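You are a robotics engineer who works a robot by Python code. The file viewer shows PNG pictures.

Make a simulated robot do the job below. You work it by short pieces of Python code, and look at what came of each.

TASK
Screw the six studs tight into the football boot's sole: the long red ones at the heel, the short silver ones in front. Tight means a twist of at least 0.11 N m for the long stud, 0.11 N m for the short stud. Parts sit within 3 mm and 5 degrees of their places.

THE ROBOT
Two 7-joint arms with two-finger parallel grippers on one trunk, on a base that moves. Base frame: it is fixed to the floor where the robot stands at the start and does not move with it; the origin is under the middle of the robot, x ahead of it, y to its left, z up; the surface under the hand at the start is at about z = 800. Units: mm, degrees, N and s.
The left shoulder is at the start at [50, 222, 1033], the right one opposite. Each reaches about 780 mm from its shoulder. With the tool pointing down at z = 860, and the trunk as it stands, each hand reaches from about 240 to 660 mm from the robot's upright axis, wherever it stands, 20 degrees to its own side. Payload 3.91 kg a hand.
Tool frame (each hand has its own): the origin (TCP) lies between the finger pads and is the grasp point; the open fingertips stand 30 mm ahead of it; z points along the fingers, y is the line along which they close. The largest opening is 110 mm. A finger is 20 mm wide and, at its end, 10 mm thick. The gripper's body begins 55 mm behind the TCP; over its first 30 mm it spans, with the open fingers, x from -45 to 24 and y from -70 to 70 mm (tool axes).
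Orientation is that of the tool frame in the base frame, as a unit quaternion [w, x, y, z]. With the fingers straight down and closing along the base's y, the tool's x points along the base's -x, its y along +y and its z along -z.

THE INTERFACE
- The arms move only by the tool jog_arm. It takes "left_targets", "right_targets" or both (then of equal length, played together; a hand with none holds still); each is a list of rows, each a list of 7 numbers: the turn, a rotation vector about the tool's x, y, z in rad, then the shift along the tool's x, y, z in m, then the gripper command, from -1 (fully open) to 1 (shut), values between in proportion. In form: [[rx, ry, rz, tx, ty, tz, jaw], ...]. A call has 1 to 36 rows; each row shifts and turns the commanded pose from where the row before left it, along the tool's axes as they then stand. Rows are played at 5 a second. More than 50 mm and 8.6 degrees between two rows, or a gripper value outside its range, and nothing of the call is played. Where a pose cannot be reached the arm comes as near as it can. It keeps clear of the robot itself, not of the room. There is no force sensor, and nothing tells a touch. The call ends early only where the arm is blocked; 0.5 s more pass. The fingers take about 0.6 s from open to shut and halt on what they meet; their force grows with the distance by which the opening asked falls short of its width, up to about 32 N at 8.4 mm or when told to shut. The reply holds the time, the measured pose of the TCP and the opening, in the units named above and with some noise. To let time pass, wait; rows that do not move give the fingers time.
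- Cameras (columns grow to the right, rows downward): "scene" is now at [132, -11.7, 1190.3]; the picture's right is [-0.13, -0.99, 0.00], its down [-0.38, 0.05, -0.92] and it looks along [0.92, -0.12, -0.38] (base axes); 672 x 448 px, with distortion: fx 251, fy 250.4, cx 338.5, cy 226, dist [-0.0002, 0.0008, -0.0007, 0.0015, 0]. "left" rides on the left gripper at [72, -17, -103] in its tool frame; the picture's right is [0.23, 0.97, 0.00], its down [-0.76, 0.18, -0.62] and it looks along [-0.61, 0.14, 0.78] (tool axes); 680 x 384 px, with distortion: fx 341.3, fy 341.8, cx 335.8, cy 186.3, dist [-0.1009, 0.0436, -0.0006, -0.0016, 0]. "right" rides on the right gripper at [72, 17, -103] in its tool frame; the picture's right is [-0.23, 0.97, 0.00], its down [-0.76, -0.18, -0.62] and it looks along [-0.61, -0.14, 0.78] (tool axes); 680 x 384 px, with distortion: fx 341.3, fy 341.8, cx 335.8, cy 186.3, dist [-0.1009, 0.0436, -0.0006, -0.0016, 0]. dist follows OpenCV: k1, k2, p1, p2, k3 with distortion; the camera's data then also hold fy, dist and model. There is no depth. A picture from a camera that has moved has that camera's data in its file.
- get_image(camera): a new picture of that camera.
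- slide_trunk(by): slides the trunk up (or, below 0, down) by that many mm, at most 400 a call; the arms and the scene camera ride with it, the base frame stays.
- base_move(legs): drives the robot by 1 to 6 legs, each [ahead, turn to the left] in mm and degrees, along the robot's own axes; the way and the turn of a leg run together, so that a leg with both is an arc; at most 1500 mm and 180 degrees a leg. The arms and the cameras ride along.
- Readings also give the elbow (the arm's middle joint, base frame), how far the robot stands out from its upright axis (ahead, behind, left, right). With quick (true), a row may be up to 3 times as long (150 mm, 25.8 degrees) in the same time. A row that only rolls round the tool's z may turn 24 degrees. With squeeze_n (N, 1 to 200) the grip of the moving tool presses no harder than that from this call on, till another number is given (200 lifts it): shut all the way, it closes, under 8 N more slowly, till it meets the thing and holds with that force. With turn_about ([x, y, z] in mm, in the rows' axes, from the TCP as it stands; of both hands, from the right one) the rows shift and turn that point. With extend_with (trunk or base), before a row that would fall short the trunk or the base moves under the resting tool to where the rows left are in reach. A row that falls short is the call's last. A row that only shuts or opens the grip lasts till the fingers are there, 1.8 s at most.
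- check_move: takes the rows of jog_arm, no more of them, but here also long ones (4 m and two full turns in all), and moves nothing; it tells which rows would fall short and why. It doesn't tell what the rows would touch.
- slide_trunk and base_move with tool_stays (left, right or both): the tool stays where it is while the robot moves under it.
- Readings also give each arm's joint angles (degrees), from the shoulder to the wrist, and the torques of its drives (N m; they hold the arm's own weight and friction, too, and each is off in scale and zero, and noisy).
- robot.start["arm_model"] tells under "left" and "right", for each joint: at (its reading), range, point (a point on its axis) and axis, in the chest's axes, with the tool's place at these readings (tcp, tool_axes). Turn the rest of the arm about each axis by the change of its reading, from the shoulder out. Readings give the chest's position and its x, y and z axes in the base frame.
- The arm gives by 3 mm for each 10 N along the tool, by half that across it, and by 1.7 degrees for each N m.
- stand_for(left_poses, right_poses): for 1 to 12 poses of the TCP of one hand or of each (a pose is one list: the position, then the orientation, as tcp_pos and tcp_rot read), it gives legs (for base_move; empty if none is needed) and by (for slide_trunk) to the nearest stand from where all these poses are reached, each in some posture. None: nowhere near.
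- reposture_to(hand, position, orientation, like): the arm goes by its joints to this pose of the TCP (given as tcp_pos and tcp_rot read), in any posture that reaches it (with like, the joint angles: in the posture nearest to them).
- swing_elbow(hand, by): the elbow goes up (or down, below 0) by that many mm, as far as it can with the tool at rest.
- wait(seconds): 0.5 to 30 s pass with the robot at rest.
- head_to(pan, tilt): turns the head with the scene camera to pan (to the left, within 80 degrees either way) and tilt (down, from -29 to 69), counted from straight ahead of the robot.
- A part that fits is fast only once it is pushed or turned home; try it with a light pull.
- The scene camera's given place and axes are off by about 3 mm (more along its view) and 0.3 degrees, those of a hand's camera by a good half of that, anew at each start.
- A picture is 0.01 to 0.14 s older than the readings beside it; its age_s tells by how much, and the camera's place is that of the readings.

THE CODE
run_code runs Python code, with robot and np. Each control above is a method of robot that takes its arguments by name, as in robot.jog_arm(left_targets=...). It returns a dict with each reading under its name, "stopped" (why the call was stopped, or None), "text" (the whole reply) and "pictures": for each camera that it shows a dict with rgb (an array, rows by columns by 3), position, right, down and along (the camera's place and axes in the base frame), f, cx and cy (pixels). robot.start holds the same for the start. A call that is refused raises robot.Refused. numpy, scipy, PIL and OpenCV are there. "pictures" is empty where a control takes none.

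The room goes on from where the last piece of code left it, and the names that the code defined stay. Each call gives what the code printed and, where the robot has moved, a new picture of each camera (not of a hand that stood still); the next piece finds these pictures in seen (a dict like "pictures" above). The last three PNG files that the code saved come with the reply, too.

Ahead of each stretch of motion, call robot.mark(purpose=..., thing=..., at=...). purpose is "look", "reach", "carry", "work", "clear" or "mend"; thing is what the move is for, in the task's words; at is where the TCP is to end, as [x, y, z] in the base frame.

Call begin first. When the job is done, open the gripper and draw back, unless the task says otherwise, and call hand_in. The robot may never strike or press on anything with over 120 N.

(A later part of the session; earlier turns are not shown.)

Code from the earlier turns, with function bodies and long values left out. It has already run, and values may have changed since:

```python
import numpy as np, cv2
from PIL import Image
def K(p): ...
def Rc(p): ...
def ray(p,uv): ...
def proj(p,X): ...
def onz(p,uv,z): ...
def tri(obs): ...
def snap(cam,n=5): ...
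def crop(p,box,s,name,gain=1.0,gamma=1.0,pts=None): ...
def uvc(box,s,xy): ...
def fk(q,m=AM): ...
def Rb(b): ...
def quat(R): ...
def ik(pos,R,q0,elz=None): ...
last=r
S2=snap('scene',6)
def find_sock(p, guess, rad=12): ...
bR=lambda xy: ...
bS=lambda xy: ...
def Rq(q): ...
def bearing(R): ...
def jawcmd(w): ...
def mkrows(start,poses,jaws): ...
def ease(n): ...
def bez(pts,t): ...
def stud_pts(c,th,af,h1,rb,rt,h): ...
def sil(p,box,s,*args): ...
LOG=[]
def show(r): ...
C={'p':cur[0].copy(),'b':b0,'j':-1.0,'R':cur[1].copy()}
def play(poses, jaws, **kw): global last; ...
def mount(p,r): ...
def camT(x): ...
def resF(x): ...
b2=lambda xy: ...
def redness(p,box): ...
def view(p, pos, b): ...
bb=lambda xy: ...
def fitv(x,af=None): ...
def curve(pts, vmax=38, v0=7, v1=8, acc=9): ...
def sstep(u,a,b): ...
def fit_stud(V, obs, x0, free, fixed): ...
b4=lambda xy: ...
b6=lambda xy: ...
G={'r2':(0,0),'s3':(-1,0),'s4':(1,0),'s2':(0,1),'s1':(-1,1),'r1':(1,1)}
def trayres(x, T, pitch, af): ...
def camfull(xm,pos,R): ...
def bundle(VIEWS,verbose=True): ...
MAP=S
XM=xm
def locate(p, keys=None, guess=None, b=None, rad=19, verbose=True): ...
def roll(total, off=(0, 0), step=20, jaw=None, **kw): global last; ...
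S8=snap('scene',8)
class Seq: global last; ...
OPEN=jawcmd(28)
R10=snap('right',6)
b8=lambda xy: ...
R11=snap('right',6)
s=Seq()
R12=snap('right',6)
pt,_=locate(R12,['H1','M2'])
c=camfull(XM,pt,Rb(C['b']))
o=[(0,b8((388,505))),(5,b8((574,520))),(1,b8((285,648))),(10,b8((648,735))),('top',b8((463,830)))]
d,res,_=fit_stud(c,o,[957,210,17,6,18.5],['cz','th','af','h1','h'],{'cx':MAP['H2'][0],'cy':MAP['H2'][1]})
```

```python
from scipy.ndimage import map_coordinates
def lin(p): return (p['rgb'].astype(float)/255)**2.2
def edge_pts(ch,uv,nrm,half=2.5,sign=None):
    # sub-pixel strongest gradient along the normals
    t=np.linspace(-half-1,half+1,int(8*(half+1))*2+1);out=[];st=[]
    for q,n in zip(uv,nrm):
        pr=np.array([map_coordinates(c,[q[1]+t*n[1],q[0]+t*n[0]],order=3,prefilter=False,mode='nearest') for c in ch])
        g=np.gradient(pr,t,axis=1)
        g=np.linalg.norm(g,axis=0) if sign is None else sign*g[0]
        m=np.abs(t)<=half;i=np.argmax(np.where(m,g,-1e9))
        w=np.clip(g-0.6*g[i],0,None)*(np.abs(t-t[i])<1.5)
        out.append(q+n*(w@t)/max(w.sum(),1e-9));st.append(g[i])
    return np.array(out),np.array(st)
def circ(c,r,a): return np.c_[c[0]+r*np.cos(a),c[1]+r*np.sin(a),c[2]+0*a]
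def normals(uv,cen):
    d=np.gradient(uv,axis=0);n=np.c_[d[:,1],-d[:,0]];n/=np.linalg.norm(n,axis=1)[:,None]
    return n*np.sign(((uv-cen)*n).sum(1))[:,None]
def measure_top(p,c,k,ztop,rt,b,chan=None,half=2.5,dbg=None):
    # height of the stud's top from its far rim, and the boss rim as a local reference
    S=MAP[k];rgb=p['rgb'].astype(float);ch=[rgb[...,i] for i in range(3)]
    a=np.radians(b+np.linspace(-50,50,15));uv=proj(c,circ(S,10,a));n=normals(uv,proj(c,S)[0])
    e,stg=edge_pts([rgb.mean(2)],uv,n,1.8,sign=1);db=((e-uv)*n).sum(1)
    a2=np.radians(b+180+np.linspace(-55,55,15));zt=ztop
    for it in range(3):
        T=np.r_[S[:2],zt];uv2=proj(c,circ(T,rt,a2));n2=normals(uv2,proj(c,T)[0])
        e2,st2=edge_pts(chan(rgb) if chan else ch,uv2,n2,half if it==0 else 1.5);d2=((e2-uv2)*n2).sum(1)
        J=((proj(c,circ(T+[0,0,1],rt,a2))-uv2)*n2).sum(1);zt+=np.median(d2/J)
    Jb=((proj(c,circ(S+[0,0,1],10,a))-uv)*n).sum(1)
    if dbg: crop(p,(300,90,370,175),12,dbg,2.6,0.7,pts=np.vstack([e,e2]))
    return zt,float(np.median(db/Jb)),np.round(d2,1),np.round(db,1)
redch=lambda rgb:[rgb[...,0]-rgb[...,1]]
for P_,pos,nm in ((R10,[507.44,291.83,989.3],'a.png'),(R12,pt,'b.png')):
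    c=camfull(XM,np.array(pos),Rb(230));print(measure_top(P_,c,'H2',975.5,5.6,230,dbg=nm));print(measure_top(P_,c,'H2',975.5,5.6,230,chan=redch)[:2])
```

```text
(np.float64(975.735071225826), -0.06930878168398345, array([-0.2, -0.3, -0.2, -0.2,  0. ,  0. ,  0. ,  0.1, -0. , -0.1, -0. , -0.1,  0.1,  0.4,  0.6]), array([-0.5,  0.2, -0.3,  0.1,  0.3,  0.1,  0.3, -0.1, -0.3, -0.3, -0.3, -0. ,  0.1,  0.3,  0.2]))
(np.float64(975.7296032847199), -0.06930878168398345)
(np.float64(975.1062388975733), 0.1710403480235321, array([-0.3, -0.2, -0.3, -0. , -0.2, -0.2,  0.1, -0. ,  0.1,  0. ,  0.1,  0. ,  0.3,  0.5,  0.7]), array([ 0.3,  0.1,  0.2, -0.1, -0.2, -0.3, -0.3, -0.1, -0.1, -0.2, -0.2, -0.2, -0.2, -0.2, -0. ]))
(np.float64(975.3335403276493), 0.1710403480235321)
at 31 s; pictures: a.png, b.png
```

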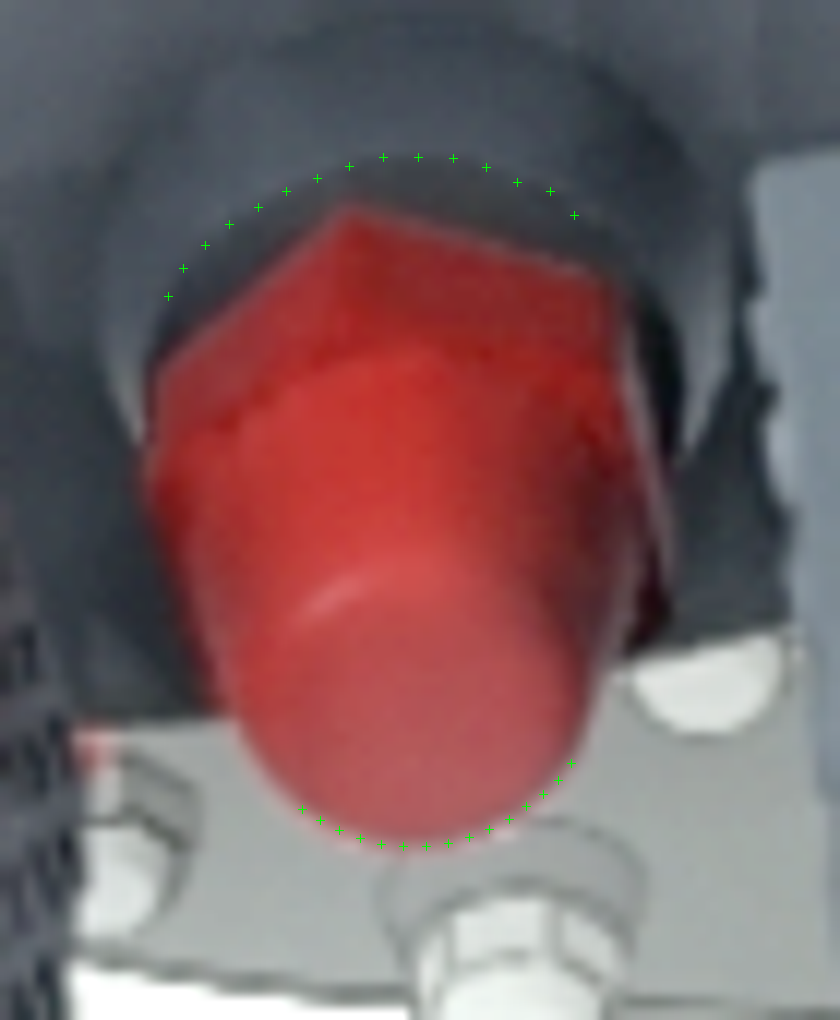

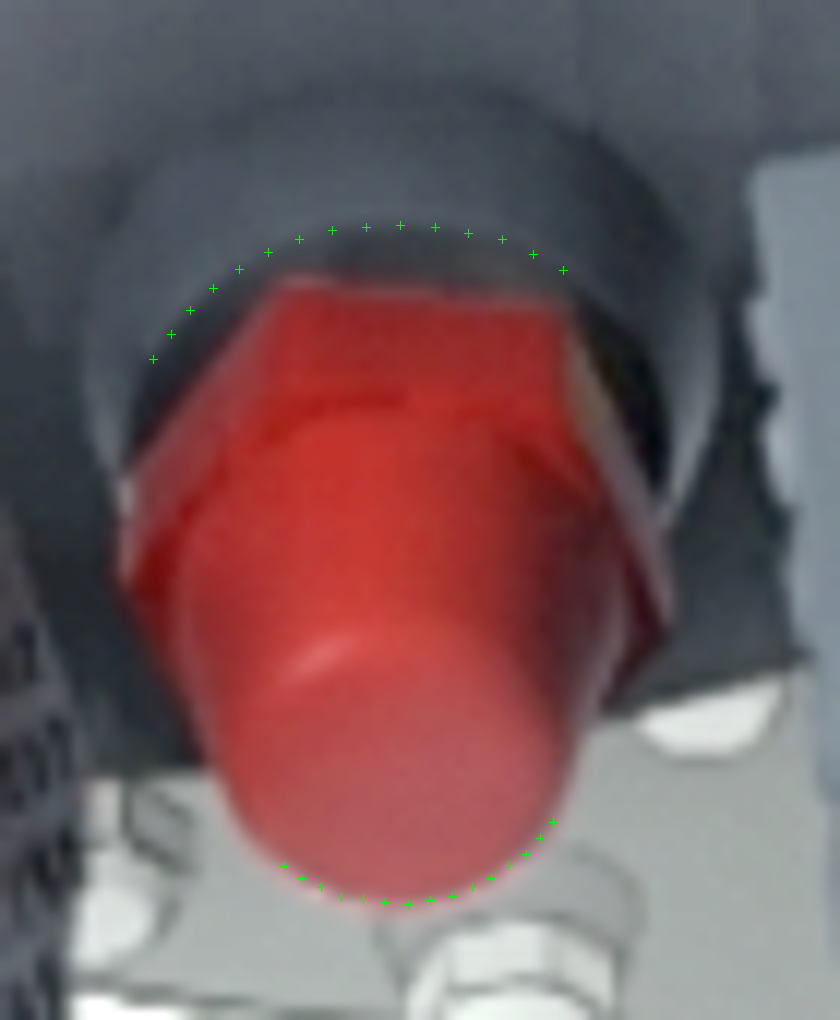

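```python
s=Seq();s.add(p=C['p']+np.r_[MAP['H2'][:2],987.0]-pt,b=238);s.add(j=1);s.roll(44,22)
r=s.run()
R13=snap('right',4)
crop(R13,(275,50,395,185),8,'c.png',2.2,0.8)
```

```text
t 32.5 stop None pos [505.8, 291.5, 986.3] b 193.67 z [0.21 0.14] w 15.8 q [110.7, 13.4, -95.8, 67.4, -71.3, 96.7, -102.2] tq [15.96, 2.04, 3.89, -1.8, 0.04, 0.52, -0.1] chest [70.2, 22.9, 1033.1]
at 32 s; pictures: scene, right, c.png
```

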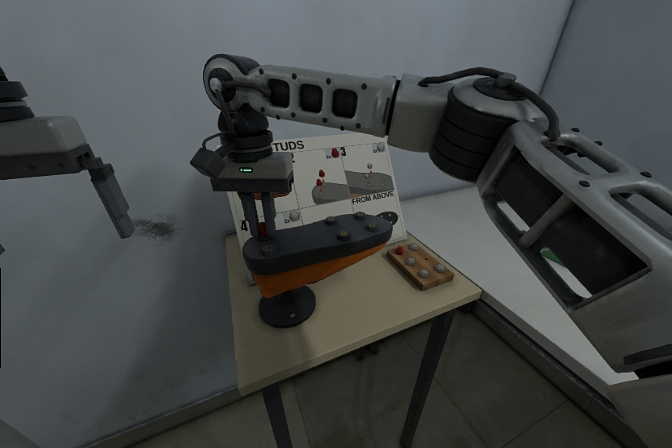

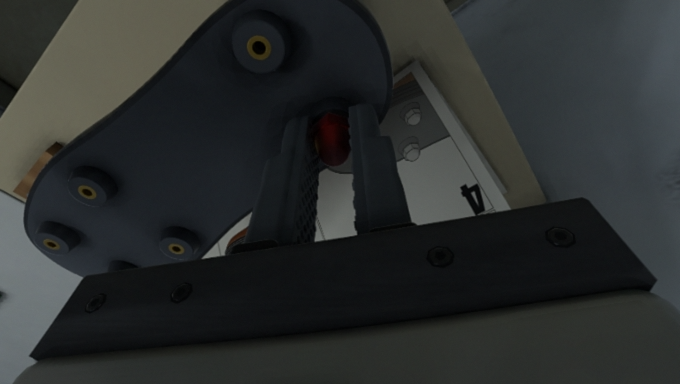

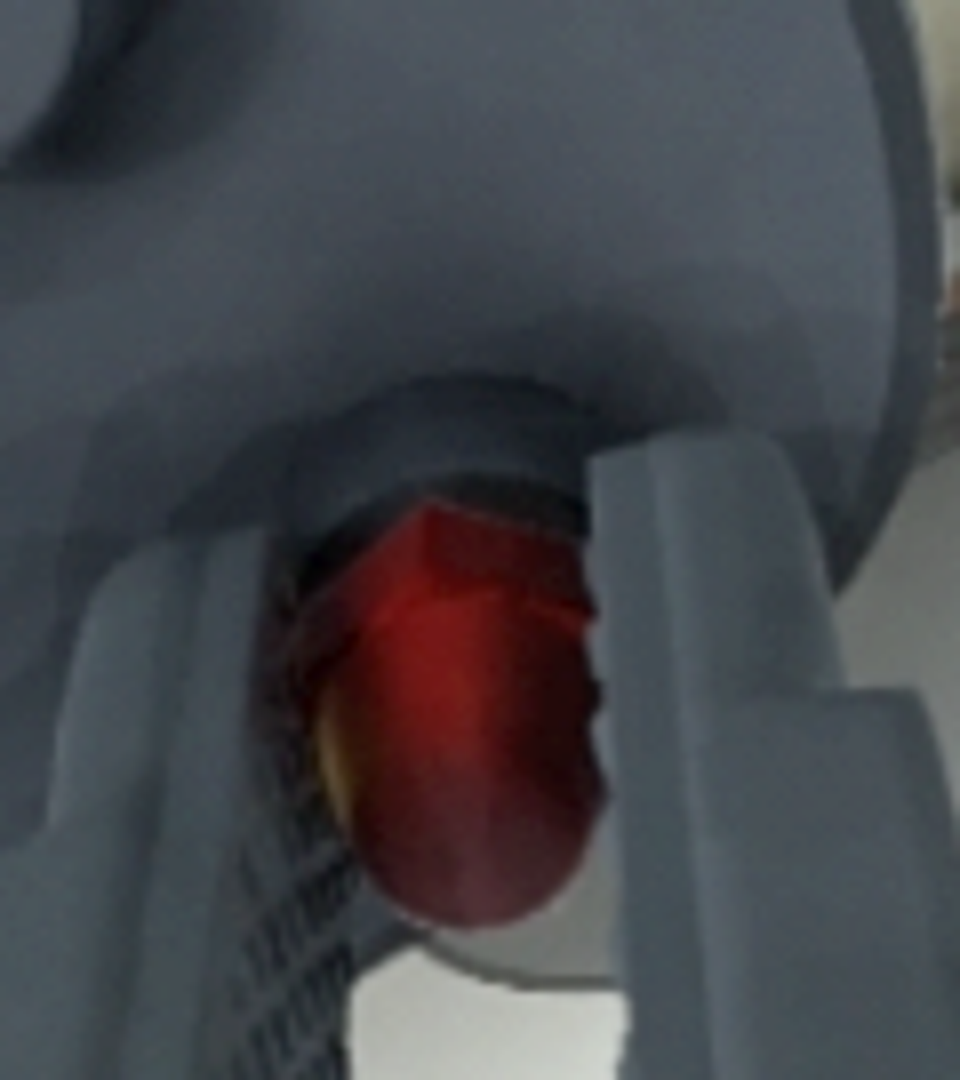

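```python
def free(r): return r['right_grip_width']<16.2 and r['right_joint torques'][6]<0.03 and r['stopped'] is None
TOT=655.5
for a in (132,132):
    r=Seq().roll(a,22).run();TOT+=a
    if not free(r): break
else:
    r=Seq().add(j=OPEN).roll(-300).run()
    R14=snap('right',6)
    pt,_=locate(R14,['H1','M2'])
    c=camfull(XM,pt,Rb(C['b']));print(measure_top(R14,c,'H2',974.5,5.6,C['b'],dbg='a.png'))
print(TOT,C['b'],C['p'])
```

```text
t 34.6 stop None pos [506.2, 291.9, 986.0] b 61.85 z [ 0.02 -0.26] w 15.8 q [117.8, 11.5, -108.6, 66.7, -60.2, 90.3, 26.3] tq [18.3, 2.66, 5.05, -3.66, -0.11, 0.43, -0.14] chest [69.7, 24.9, 1033.6]
t 36.3 stop None pos [506.2, 291.4, 985.8] b 289.63 z [-0.19  0.13] w 15.8 q [127.3, 6.9, -126.6, 67.1, -43.4, 81.3, 151.7] tq [17.94, 2.65, 3.44, -6.1, -0.16, 0.13, -0.05] chest [69.7, 24.8, 1033.6]
t 39.9 stop None pos [506.6, 290.2, 987.7] b 229.80 z [ 0.15 -0.06] w 27.8 q [109.2, 13.4, -92.8, 67.1, -73.5, 98.7, -138.1] tq [15.87, 0.69, 4.2, -2.5, 0.05, 0.04, -0.17] chest [69.0, 23.0, 1031.7]
locate ['H1', 'M2'] pos [506.1  290.08 987.77] minus cmd [-0.58 -0.73  1.46] rot [ 0.    0.01 -0.14] chi2 0.6
(np.float64(974.7258184301453), 0.3972151619936342, array([-0.2, -0.3, -0.2, -0. , -0.1,  0.2,  0.2,  0. ,  0.1, -0. , -0.1,  0.1,  0.2,  0.3,  0.5]), array([ 0.3, -0.4, -0.2, -0.1, -0.3, -0.4, -0.6, -0.2, -0.4, -0.6, -0.8, -0.6, -0.3, -0.4, -0. ]))
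919.5 229.99999999999997 [506.67 290.81 986.31]
at 40 s; pictures: scene, right, a.png
```

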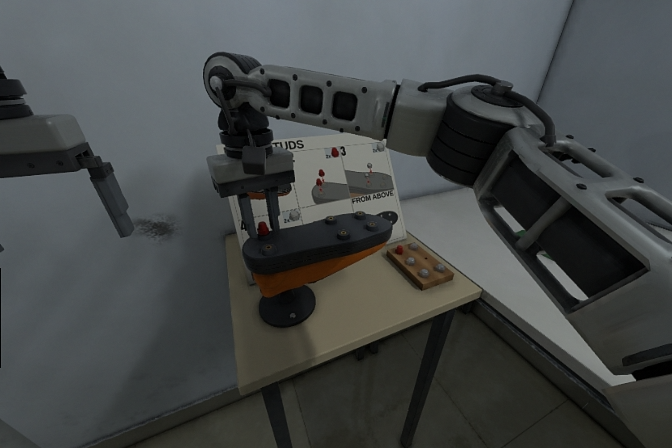

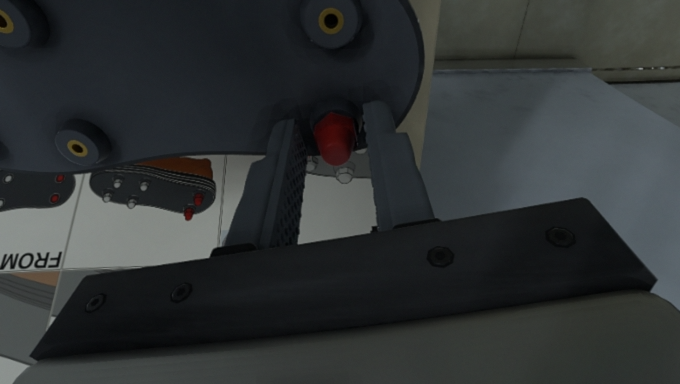

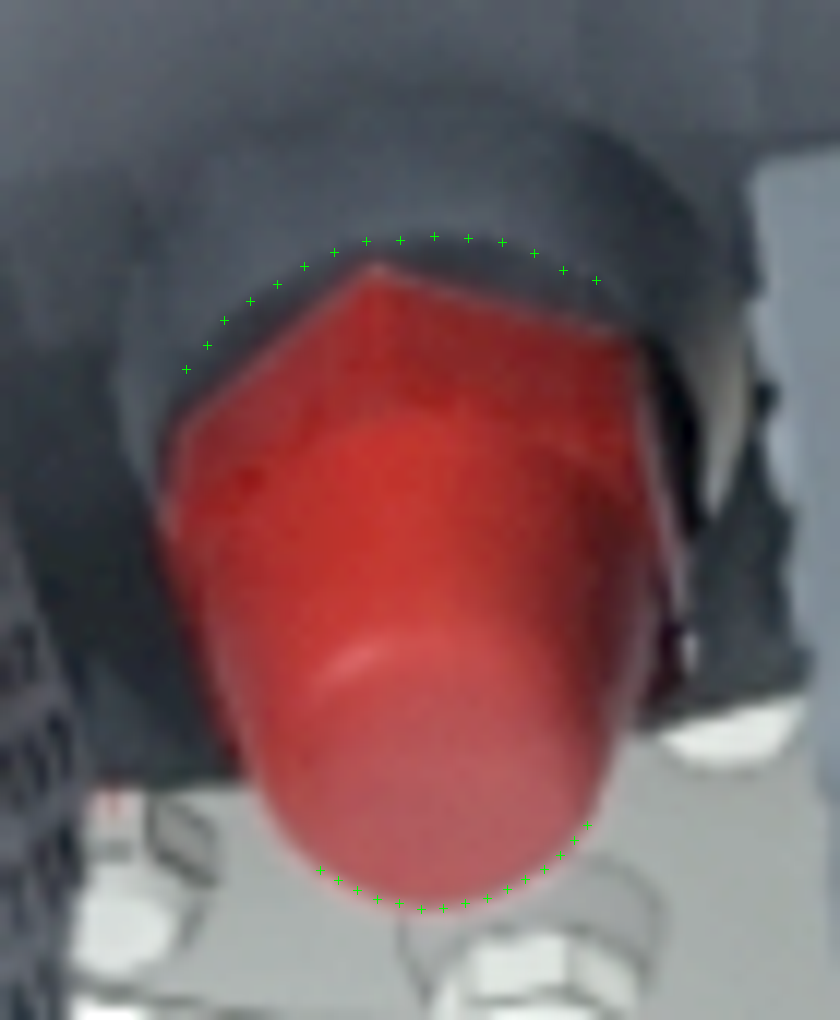

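```python
r=Seq().add(p=C['p']+np.r_[MAP['H2'][:2],987.0]-pt).add(j=1).roll(154,22).run();TOT+=154
if free(r):
    r=Seq().roll(146,22).run();TOT+=146
    if free(r):
        r=Seq().add(j=OPEN).roll(-300).run()
        R15=snap('right',6)
        pt,_=locate(R15,['H1','M2'])
        c=camfull(XM,pt,Rb(C['b']));print(measure_top(R15,c,'H2',973.8,5.6,C['b'],dbg='a.png'))
print(TOT,C['b'],C['p'])
```

```text
t 42.3 stop None pos [506.2, 292.8, 985.7] b 76.03 z [ 0.07 -0.09] w 16.0 q [117.0, 11.6, -107.0, 66.4, -61.6, 91.2, 12.5] tq [16.48, 0.41, 4.55, -3.59, -0.25, -0.78, -0.03] chest [68.9, 23.2, 1032.6]
t 44.6 stop None pos [506.3, 292.4, 985.4] b 289.95 z [-0.16 -0.03] w 16.0 q [126.8, 7.0, -125.7, 66.9, -44.3, 81.9, 151.7] tq [13.38, 1.95, 2.89, -4.05, 0.02, -0.05, -0.03] chest [67.8, 23.4, 1034.7]
t 48.1 stop None pos [506.1, 291.7, 986.1] b 230.16 z [0.16 0.2 ] w 27.9 q [108.4, 13.3, -92.2, 67.1, -74.4, 98.7, -138.2] tq [14.97, 1.11, 4.71, -2.24, -0.07, 0.12, -0.1] chest [67.8, 23.5, 1034.5]
locate ['H1', 'M2'] pos [506.4  291.66 986.58] minus cmd [-0.62 -0.32  1.04] rot [-0. -0.  0.] chi2 0.0
(np.float64(974.0235448246668), 0.35538041504764845, array([-0.3, -0.3, -0.2, -0.1, -0. ,  0. ,  0.1,  0. , -0.1,  0.1, -0. ,  0.2,  0.4,  0.4,  0.5]), array([ 0.2, -0.2, -0.3, -0.2, -0.4, -0.4, -0.2,  0. , -0.3, -0.4, -0.6, -0.4, -0.4, -0.3, -0.5]))
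1219.5 229.99999999999991 [507.02 291.98 985.54]
at 48 s; pictures: scene, a.png
```

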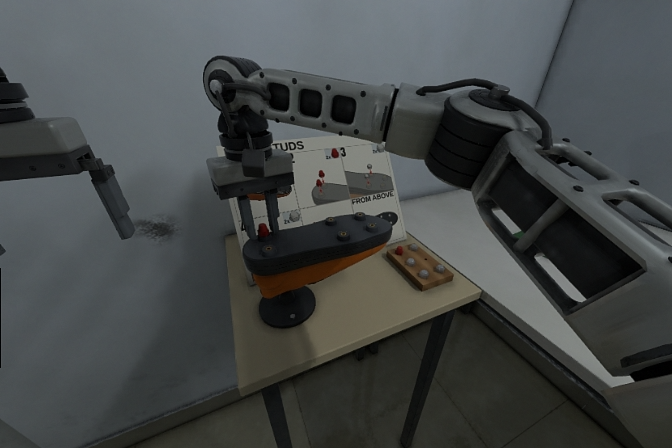

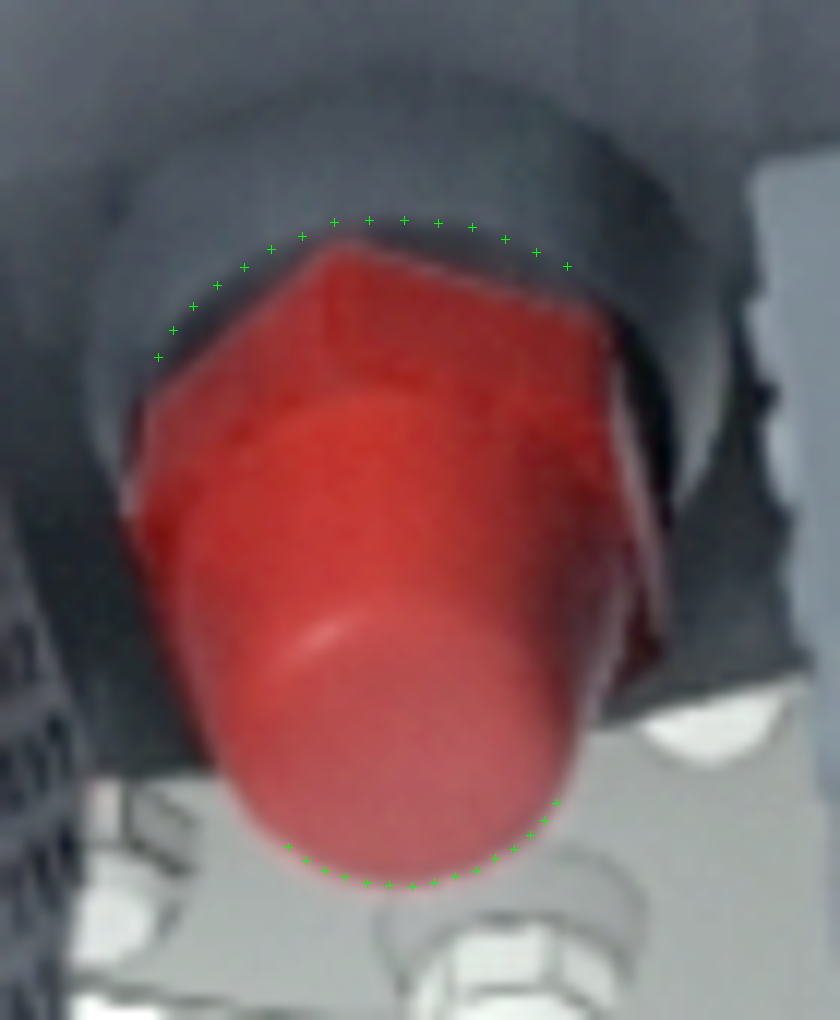

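```python
r=Seq().add(j=1).roll(132,22).run();TOT+=132
while free(r) and C['b']>-70:
    a=min(23,C['b']+75);r=Seq().roll(a).run();TOT+=a;print(TOT)
R16=snap('right',4)
crop(R16,(300,90,370,175),12,'a.png',2.6,0.7)
```

```text
t 50.1 stop None pos [505.5, 289.8, 986.2] b 97.87 z [ 0.11 -0.4 ] w 15.8 q [115.0, 12.1, -103.8, 66.5, -64.4, 93.0, -8.7] tq [15.72, 0.79, 4.05, -3.68, -0.19, -0.69, -0.01] chest [70.0, 23.1, 1034.0]
t 50.8 stop None pos [505.2, 289.8, 986.2] b 75.05 z [ 0.07 -0.09] w 15.8 q [116.2, 12.1, -105.7, 67.0, -62.8, 91.6, 14.0] tq [14.87, 1.78, 4.07, -3.97, -0.31, -0.17, -0.03] chest [70.1, 23.4, 1034.0]
1374.5
t 51.6 stop None pos [505.1, 289.9, 986.1] b 51.85 z [-0.05 -0.15] w 15.8 q [117.4, 11.7, -107.8, 66.8, -60.9, 90.6, 36.4] tq [15.38, 1.58, 3.43, -3.63, -0.42, -0.25, -0.04] chest [70.1, 23.5, 1034.0]
1397.5
t 52.2 stop None pos [505.0, 290.0, 986.1] b 29.07 z [ 0.14 -0.08] w 15.8 q [119.8, 10.8, -112.2, 66.9, -57.1, 88.3, 58.0] tq [15.04, 1.6, 3.8, -4.84, -0.36, -0.39, 0.05] chest [70.1, 23.3, 1034.1]
1420.5
at 52 s; pictures: scene, right, a.png
```

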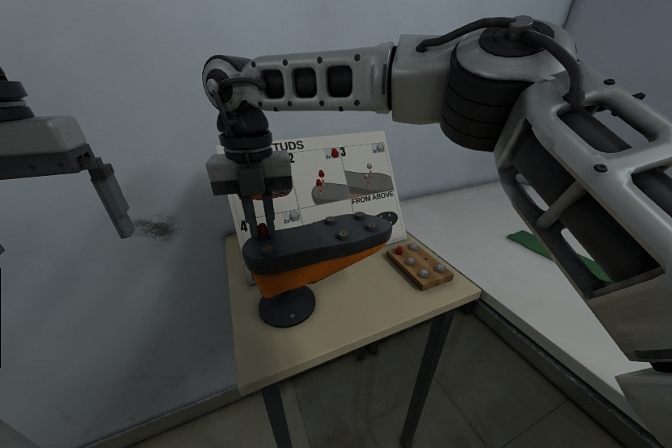

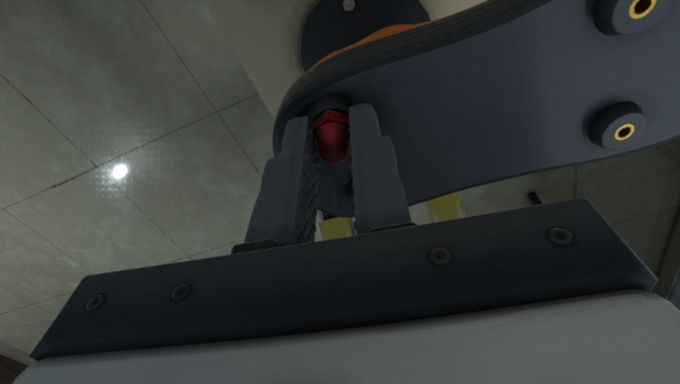

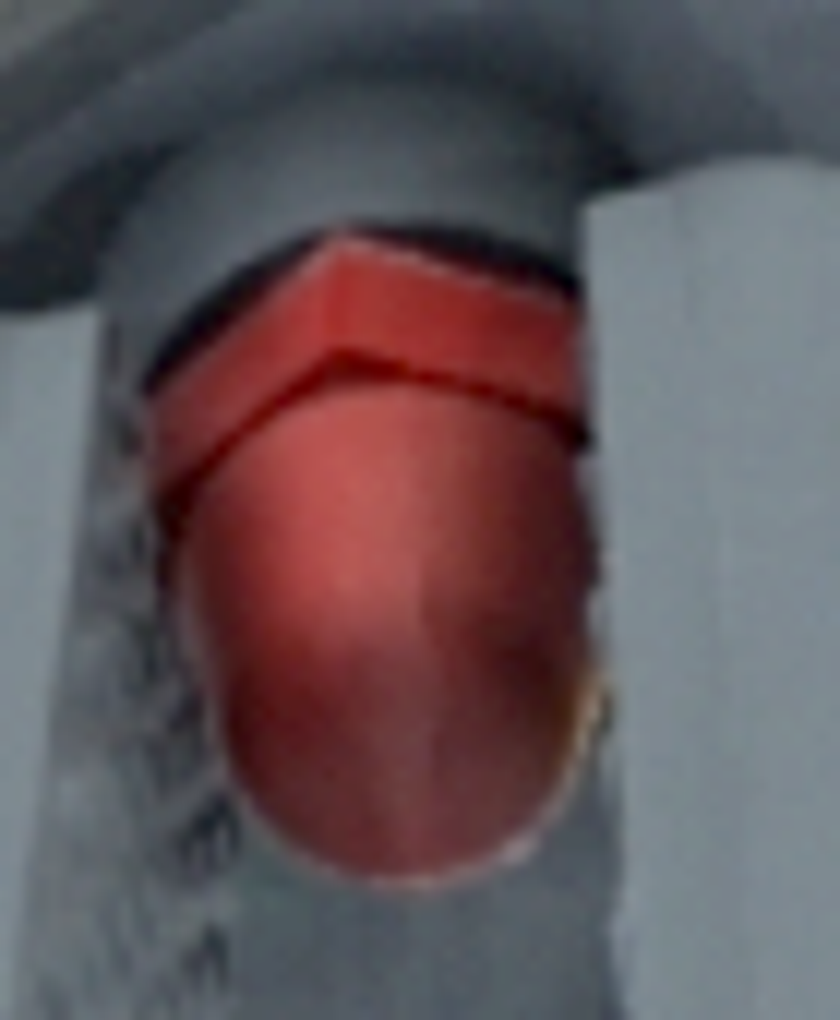

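```python
base=[l['right_joint torques'][6] for l in LOG[:-4]];print(np.round(base,2),np.mean(base),np.std(base))
def tq(n=3):
    global last
    v=[]
    for i in range(n):
        r=robot.wait(seconds=0.5);v.append(r['right_joint torques'][6])
    print('tq7',v,'mean %.3f'%np.mean(v),'w',r['right_grip_width']);return np.mean(v)
tq(4)
```

```text
[-0.1  -0.05 -0.12 -0.09 -0.04 -0.02 -0.07 -0.07 -0.09 -0.09 -0.11 -0.1  -0.14 -0.05 -0.17 -0.03 -0.03 -0.1 ] -0.08166666666666668 0.039334745737353155
tq7 [0.02, -0.01, 0.0, -0.04] mean -0.007 w 15.8
at 54 s; pictures: scene
```

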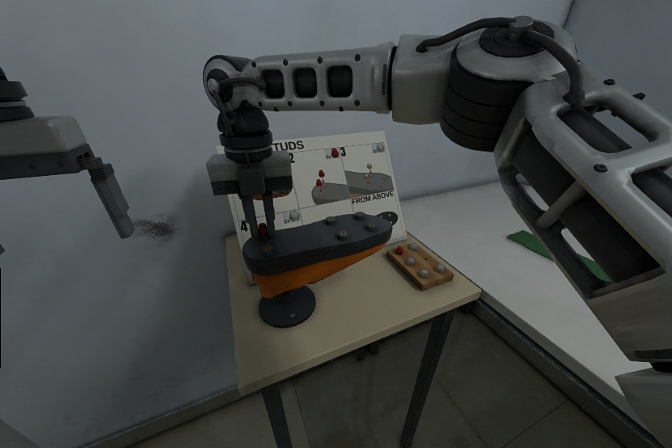

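```python
for i in range(6):
    r=Seq().roll(15).run();TOT+=15;print(TOT)
    if r['right_joint torques'][6]>0.12 or r['right_grip_width']>16.4 or r['stopped']: break
tq(2)
R16=snap('right',4)
crop(R16,(300,90,370,175),12,'a.png',2.6,0.7)
```

```text
t 54.9 stop None pos [505.0, 290.2, 986.0] b 14.14 z [ 0.13 -0.1 ] w 15.8 q [120.7, 10.4, -113.9, 66.9, -55.6, 87.5, 72.4] tq [16.57, 2.42, 3.49, -4.32, -0.39, -0.26, 0.13] chest [70.2, 23.5, 1034.1]
1435.5
tq7 [0.03, 0.1] mean 0.065 w 15.8
at 56 s; pictures: scene, right, a.png
```

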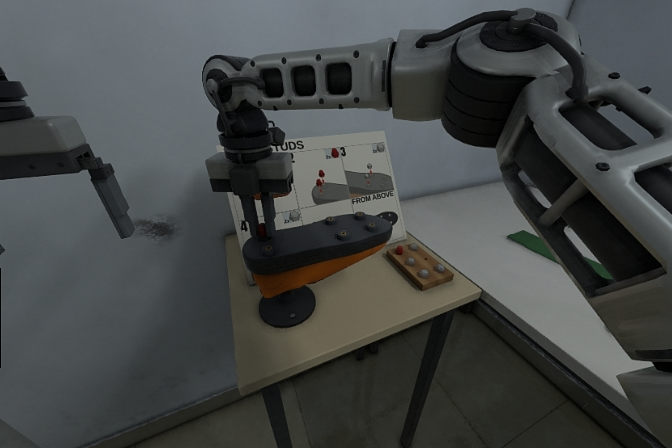

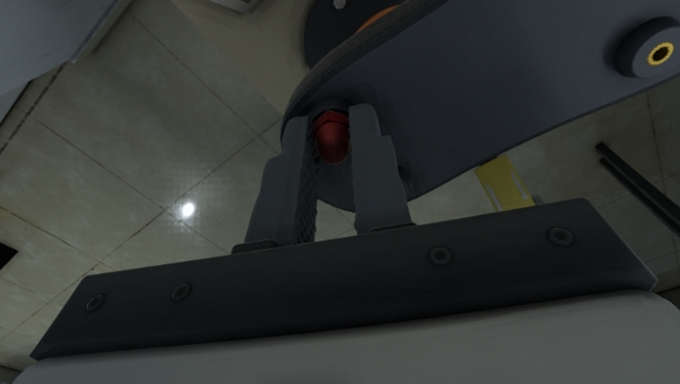

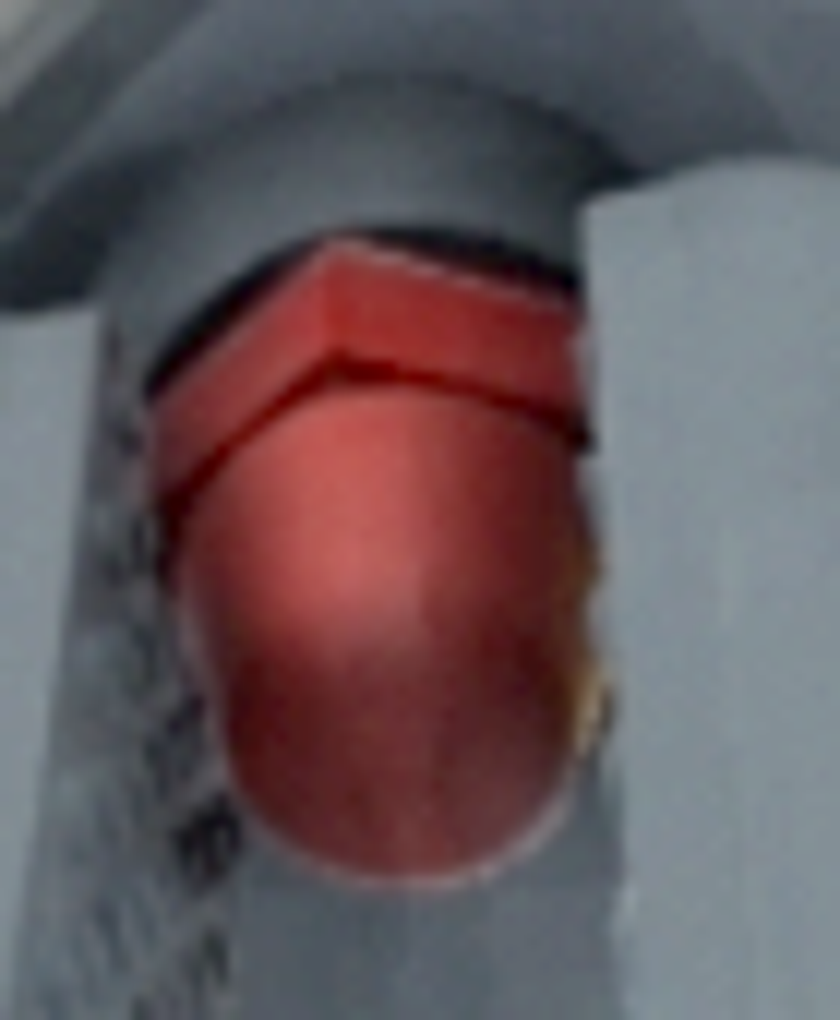

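```python
r=Seq().roll(10).run();TOT+=10;print(TOT)
tq(2)
R16=snap('right',4)
crop(R16,(300,90,370,175),12,'a.png',2.6,0.7)
```

```text
t 56.4 stop None pos [505.6, 290.3, 986.1] b 4.93 z [ 0.12 -0.11] w 16.4 q [121.2, 10.1, -114.9, 66.7, -54.7, 87.0, 81.3] tq [15.63, 1.77, 3.11, -4.55, -0.14, -0.05, 0.36] chest [70.2, 23.5, 1034.2]
1445.5
tq7 [0.3, 0.29] mean 0.295 w 16.1
at 57 s; pictures: scene, right, a.png
```

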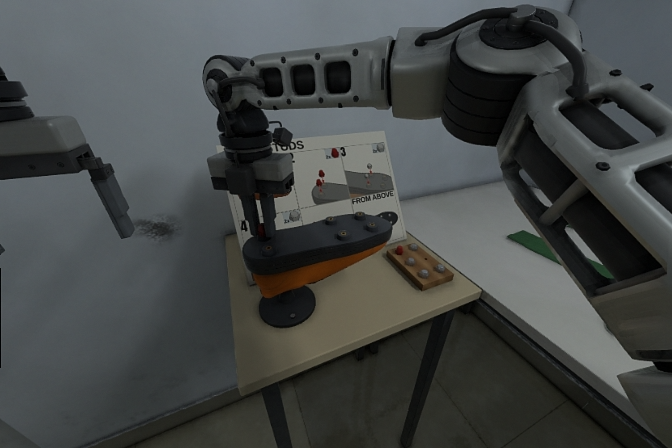

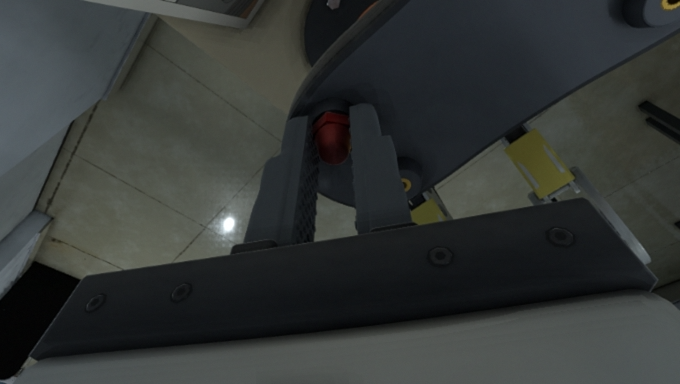

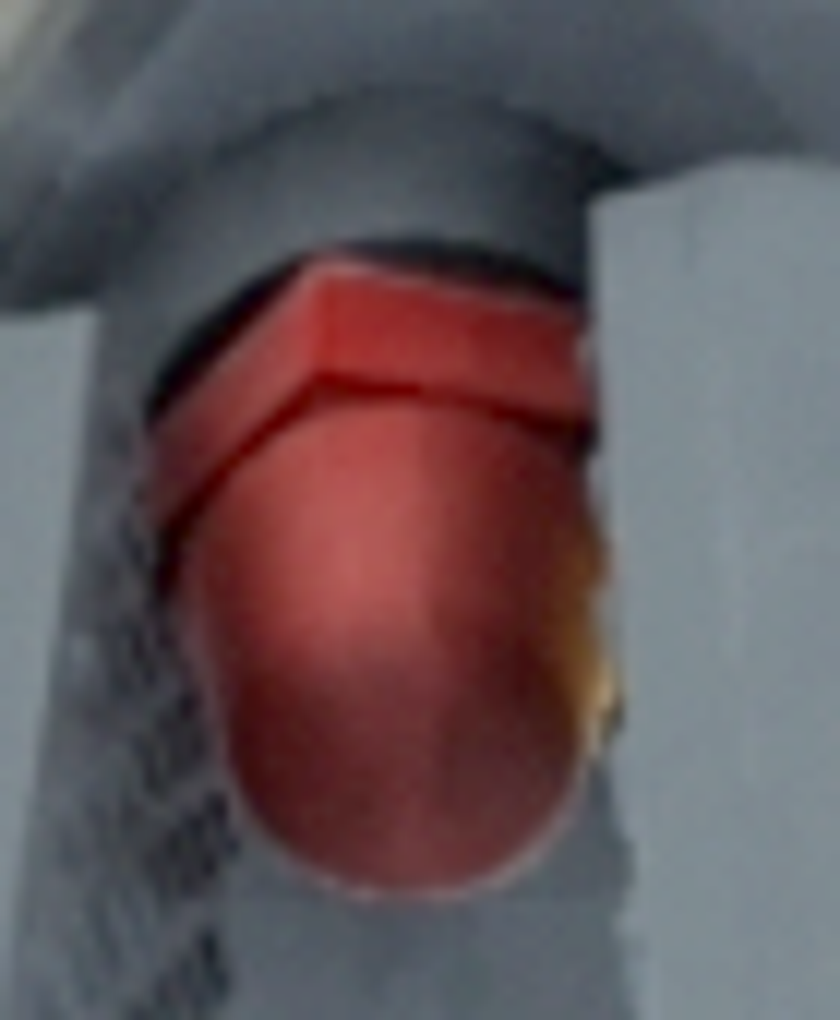

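```python
S10=snap('scene',8)
def overlay(S,pos,b,name,s=8,boxes=((-45,24,-70,70,-55,-85),)):
    R=Rb(b);uv=proj(S,np.array(pos)+R@[0,0,-75])[0];box=(int(uv[0]-70),int(uv[1]-65),int(uv[0]+70),int(uv[1]+55))
    crop(S,box,s,name,1.8,0.8);a=np.array(Image.open(name))
    for (x0,x1,y0,y1,z0,z1) in boxes:
        P=np.array([[x,y,z] for z in (z0,z1) for x,y in ((x0,y0),(x1,y0),(x1,y1),(x0,y1))],float)@R.T+pos
        q=((proj(S,P)-box[:2]+.5)*s-.5).round().astype(int)
        for i,j in [(0,1),(1,2),(2,3),(3,0),(4,5),(5,6),(6,7),(7,4),(0,4),(1,5),(2,6),(3,7)]: cv2.line(a,tuple(map(int,q[i])),tuple(map(int,q[j])),(0,255,0),1)
    Image.fromarray(a).save(name)
overlay(S8,[506,291.5,988.7],130,'a.png');overlay(S10,[506,291,986],4.5,'b.png');overlay(S2,[552.8,149,1040.6],217.3,'c.png')
```

```text
at 57 s; pictures: a.png, b.png, c.png
```

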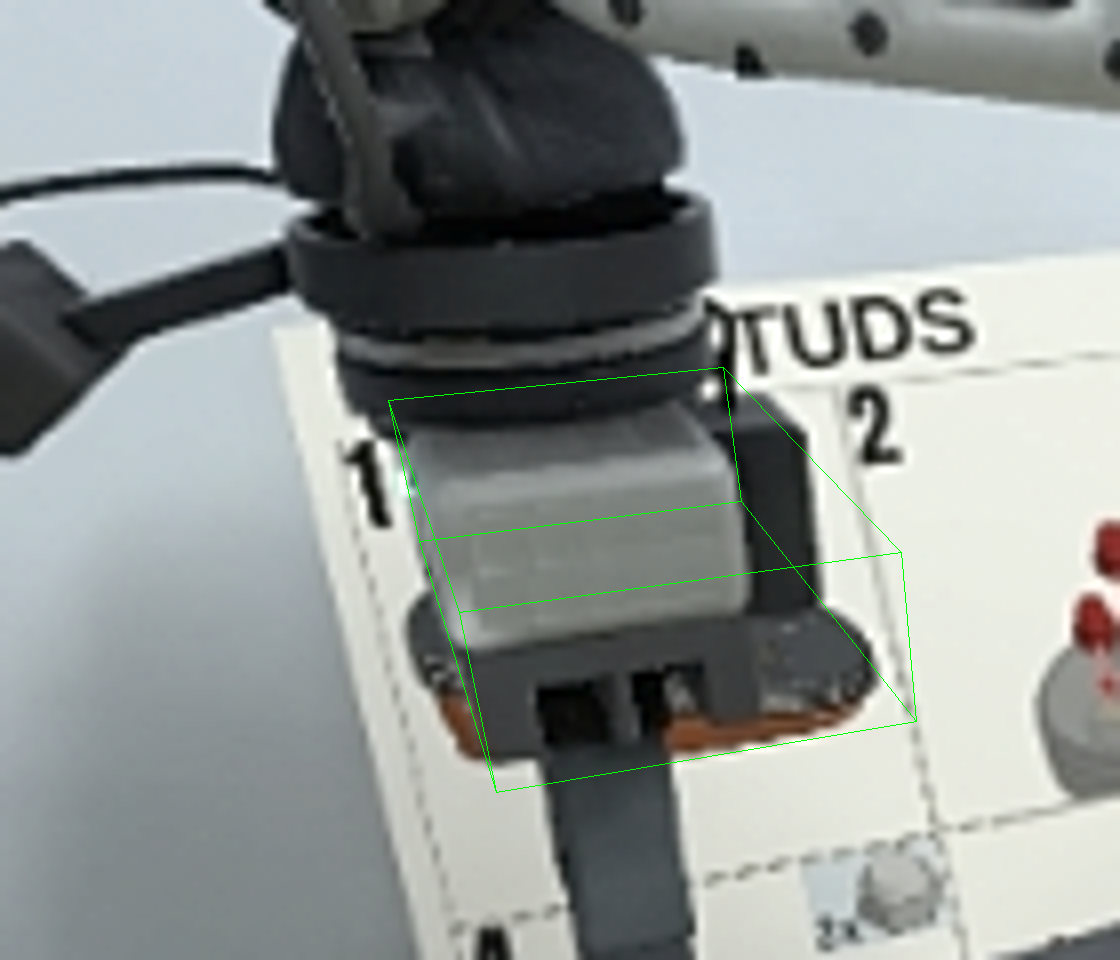

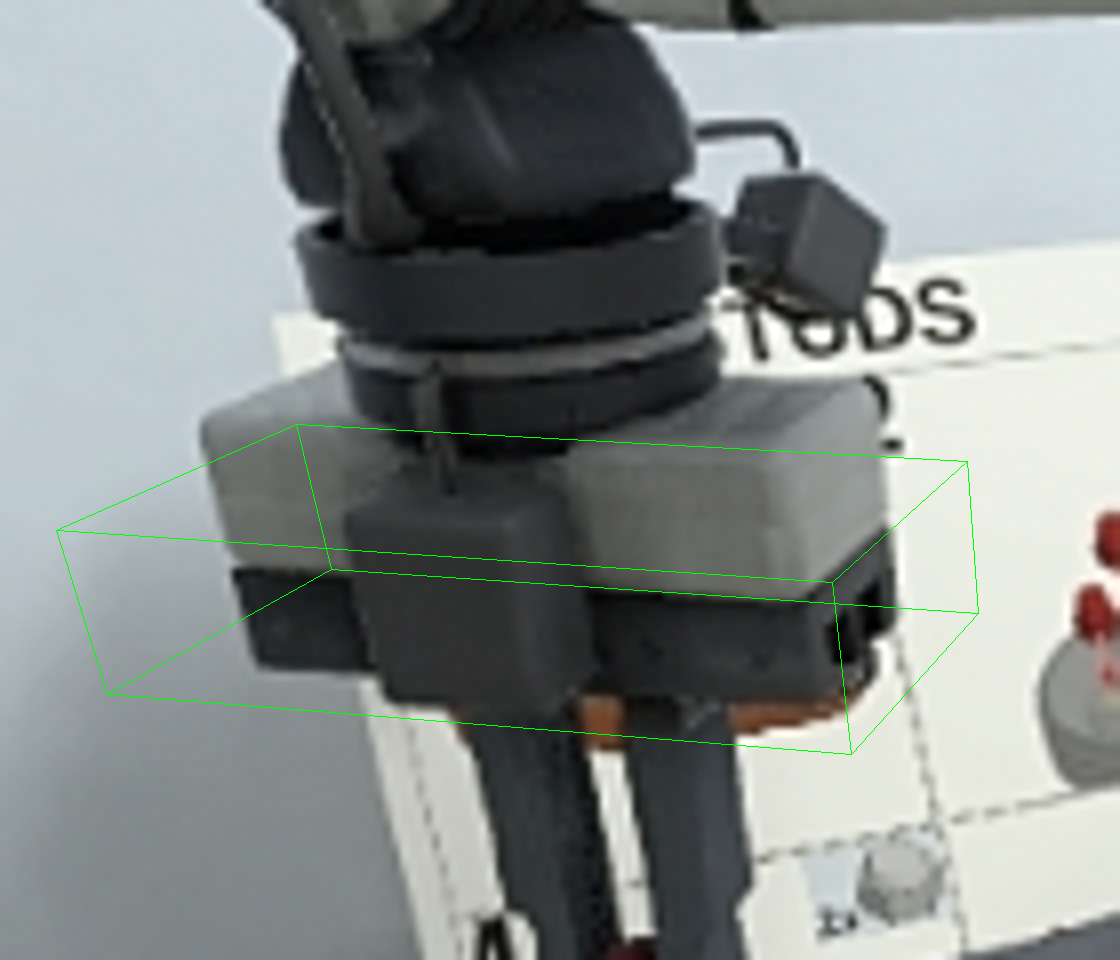

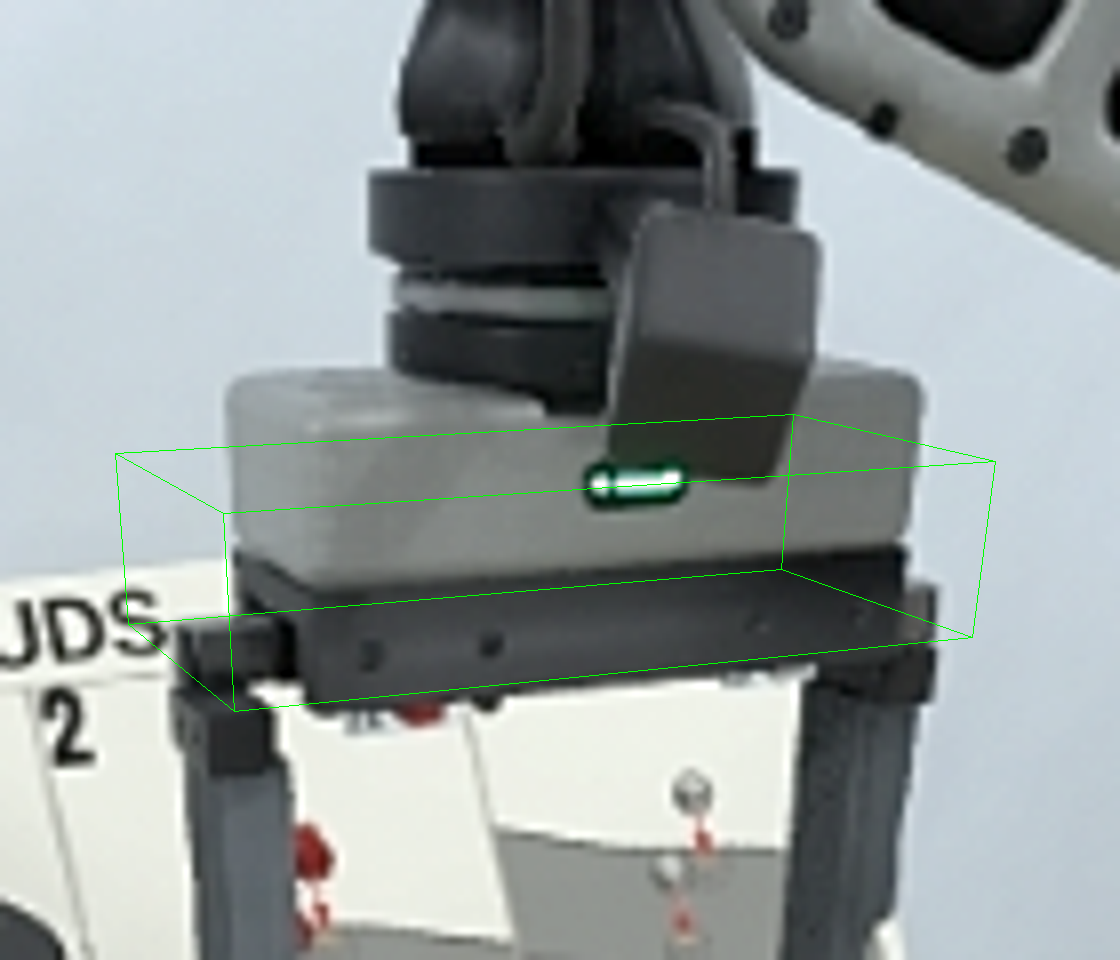

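```python
nn=np.array([np.cos(np.radians(39.5)),np.sin(np.radians(39.5))]);ma=np.array([-nn[1],nn[0]])
TR={k:np.array([701.9,-0.6])+44.6*(g[0]*nn+g[1]*ma) for k,g in G.items()};print(TR)
ZB=818.4
def to_tray(k,b,name):
    p0=C['p'].copy();hov=np.r_[TR[k],888.]
    robot.mark(purpose="clear",thing="tightened stud",at=list(p0+[0,0,28]))
    d=hov[:2]-p0[:2];L=np.linalg.norm(d);e=np.r_[d/L,0];H=np.r_[TR[k],0]
    pts=[p0,p0+[0,0,12],p0+[0,0,26]+3*e,p0+[0,0,40]+25*e]
    if L>150: pts.append(np.r_[p0[:2]+d*0.55,p0[2]+44])
    pts+=[H-42*e+[0,0,p0[2]+30],H-10*e+[0,0,985],H+[0,0,940],H+[0,0,915],hov]
    X,u=curve(pts)
    b0=C['b'];B=b0+(b-b0)*sstep(u,0.08,0.72)
    Seq().add(j=OPEN).run()
    robot.mark(purpose="reach",thing=name,at=list(np.r_[TR[k],ZB+31.4]))
    s=Seq()
    for p,bb_ in zip(X,B): s.add(p=p,b=bb_,j=OPEN)
    return s,X,B
# dry look at the path only
p0=C['p'].copy();hov=np.r_[TR['r1'],888.];d=hov[:2]-p0[:2];L=np.linalg.norm(d);e=np.r_[d/L,0];H=np.r_[TR['r1'],0]
pts=[p0,p0+[0,0,12],p0+[0,0,26]+3*e,p0+[0,0,40]+25*e,np.r_[p0[:2]+d*0.55,p0[2]+44],H-42*e+[0,0,p0[2]+30],H-10*e+[0,0,985],H+[0,0,940],H+[0,0,915],hov]
X,u=curve(pts);B=C['b']+(-20.5-C['b'])*sstep(u,0.08,0.72);print(np.c_[X,B])
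robot.mark(purpose="reach",thing="second long red stud",at=list(np.r_[TR['r1'],ZB+31.4]))
s=Seq().add(j=OPEN)
for p,b_ in zip(X,B): s.add(p=p,b=b_)
r=s.run()
R17=snap('right',6);S11=snap('scene',4)
c=camfull(XM,C['p'],C['R'])
crop(R17,(220,0,460,200),5,'a.png',2.0,0.8,pts=proj(c,[np.r_[TR[k],ZB] for k in TR]))
crop(S11,(235,195,475,300),6,'b.png',1.6,0.8)
```

```text
{'r2': array([701.9,  -0.6]), 's3': array([667.49, -28.97]), 's4': array([736.31,  27.77]), 's2': array([673.53,  33.81]), 's1': array([639.12,   5.45]), 'r1': array([707.95,  62.18])}
[[ 507.02  291.98  992.02    4.  ]
 [ 507.9   290.96 1006.7     4.  ]
 [ 517.85  279.58 1023.04    3.92]
 [ 538.26  256.24 1026.97    2.58]
 [ 561.39  229.8  1028.41   -0.46]
 [ 584.52  203.34 1029.19   -4.55]
 [ 607.66  176.87 1029.51   -9.13]
 [ 630.8   150.42 1028.86  -13.58]
 [ 653.78  124.13 1024.86  -17.35]
 [ 676.37   98.29 1017.34  -19.83]
 [ 695.5    76.41  998.65  -20.5 ]
 [ 705.32   65.19  967.2   -20.5 ]
 [ 707.95   62.18  935.19  -20.5 ]
 [ 707.95   62.18  911.13  -20.5 ]
 [ 707.95   62.18  895.4   -20.5 ]
 [ 707.95   62.18  888.    -20.5 ]]
t 61.4 stop None pos [707.1, 62.1, 888.5] b 339.38 z [0.04 0.22] w 28.3 q [115.0, 46.0, -124.5, 70.5, -68.3, 81.2, 75.4] tq [14.06, -2.31, 4.13, -2.74, -0.02, 0.02, -0.07] chest [70.0, 23.2, 1032.1]
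at 61 s; pictures: scene, right, a.png, b.png
```

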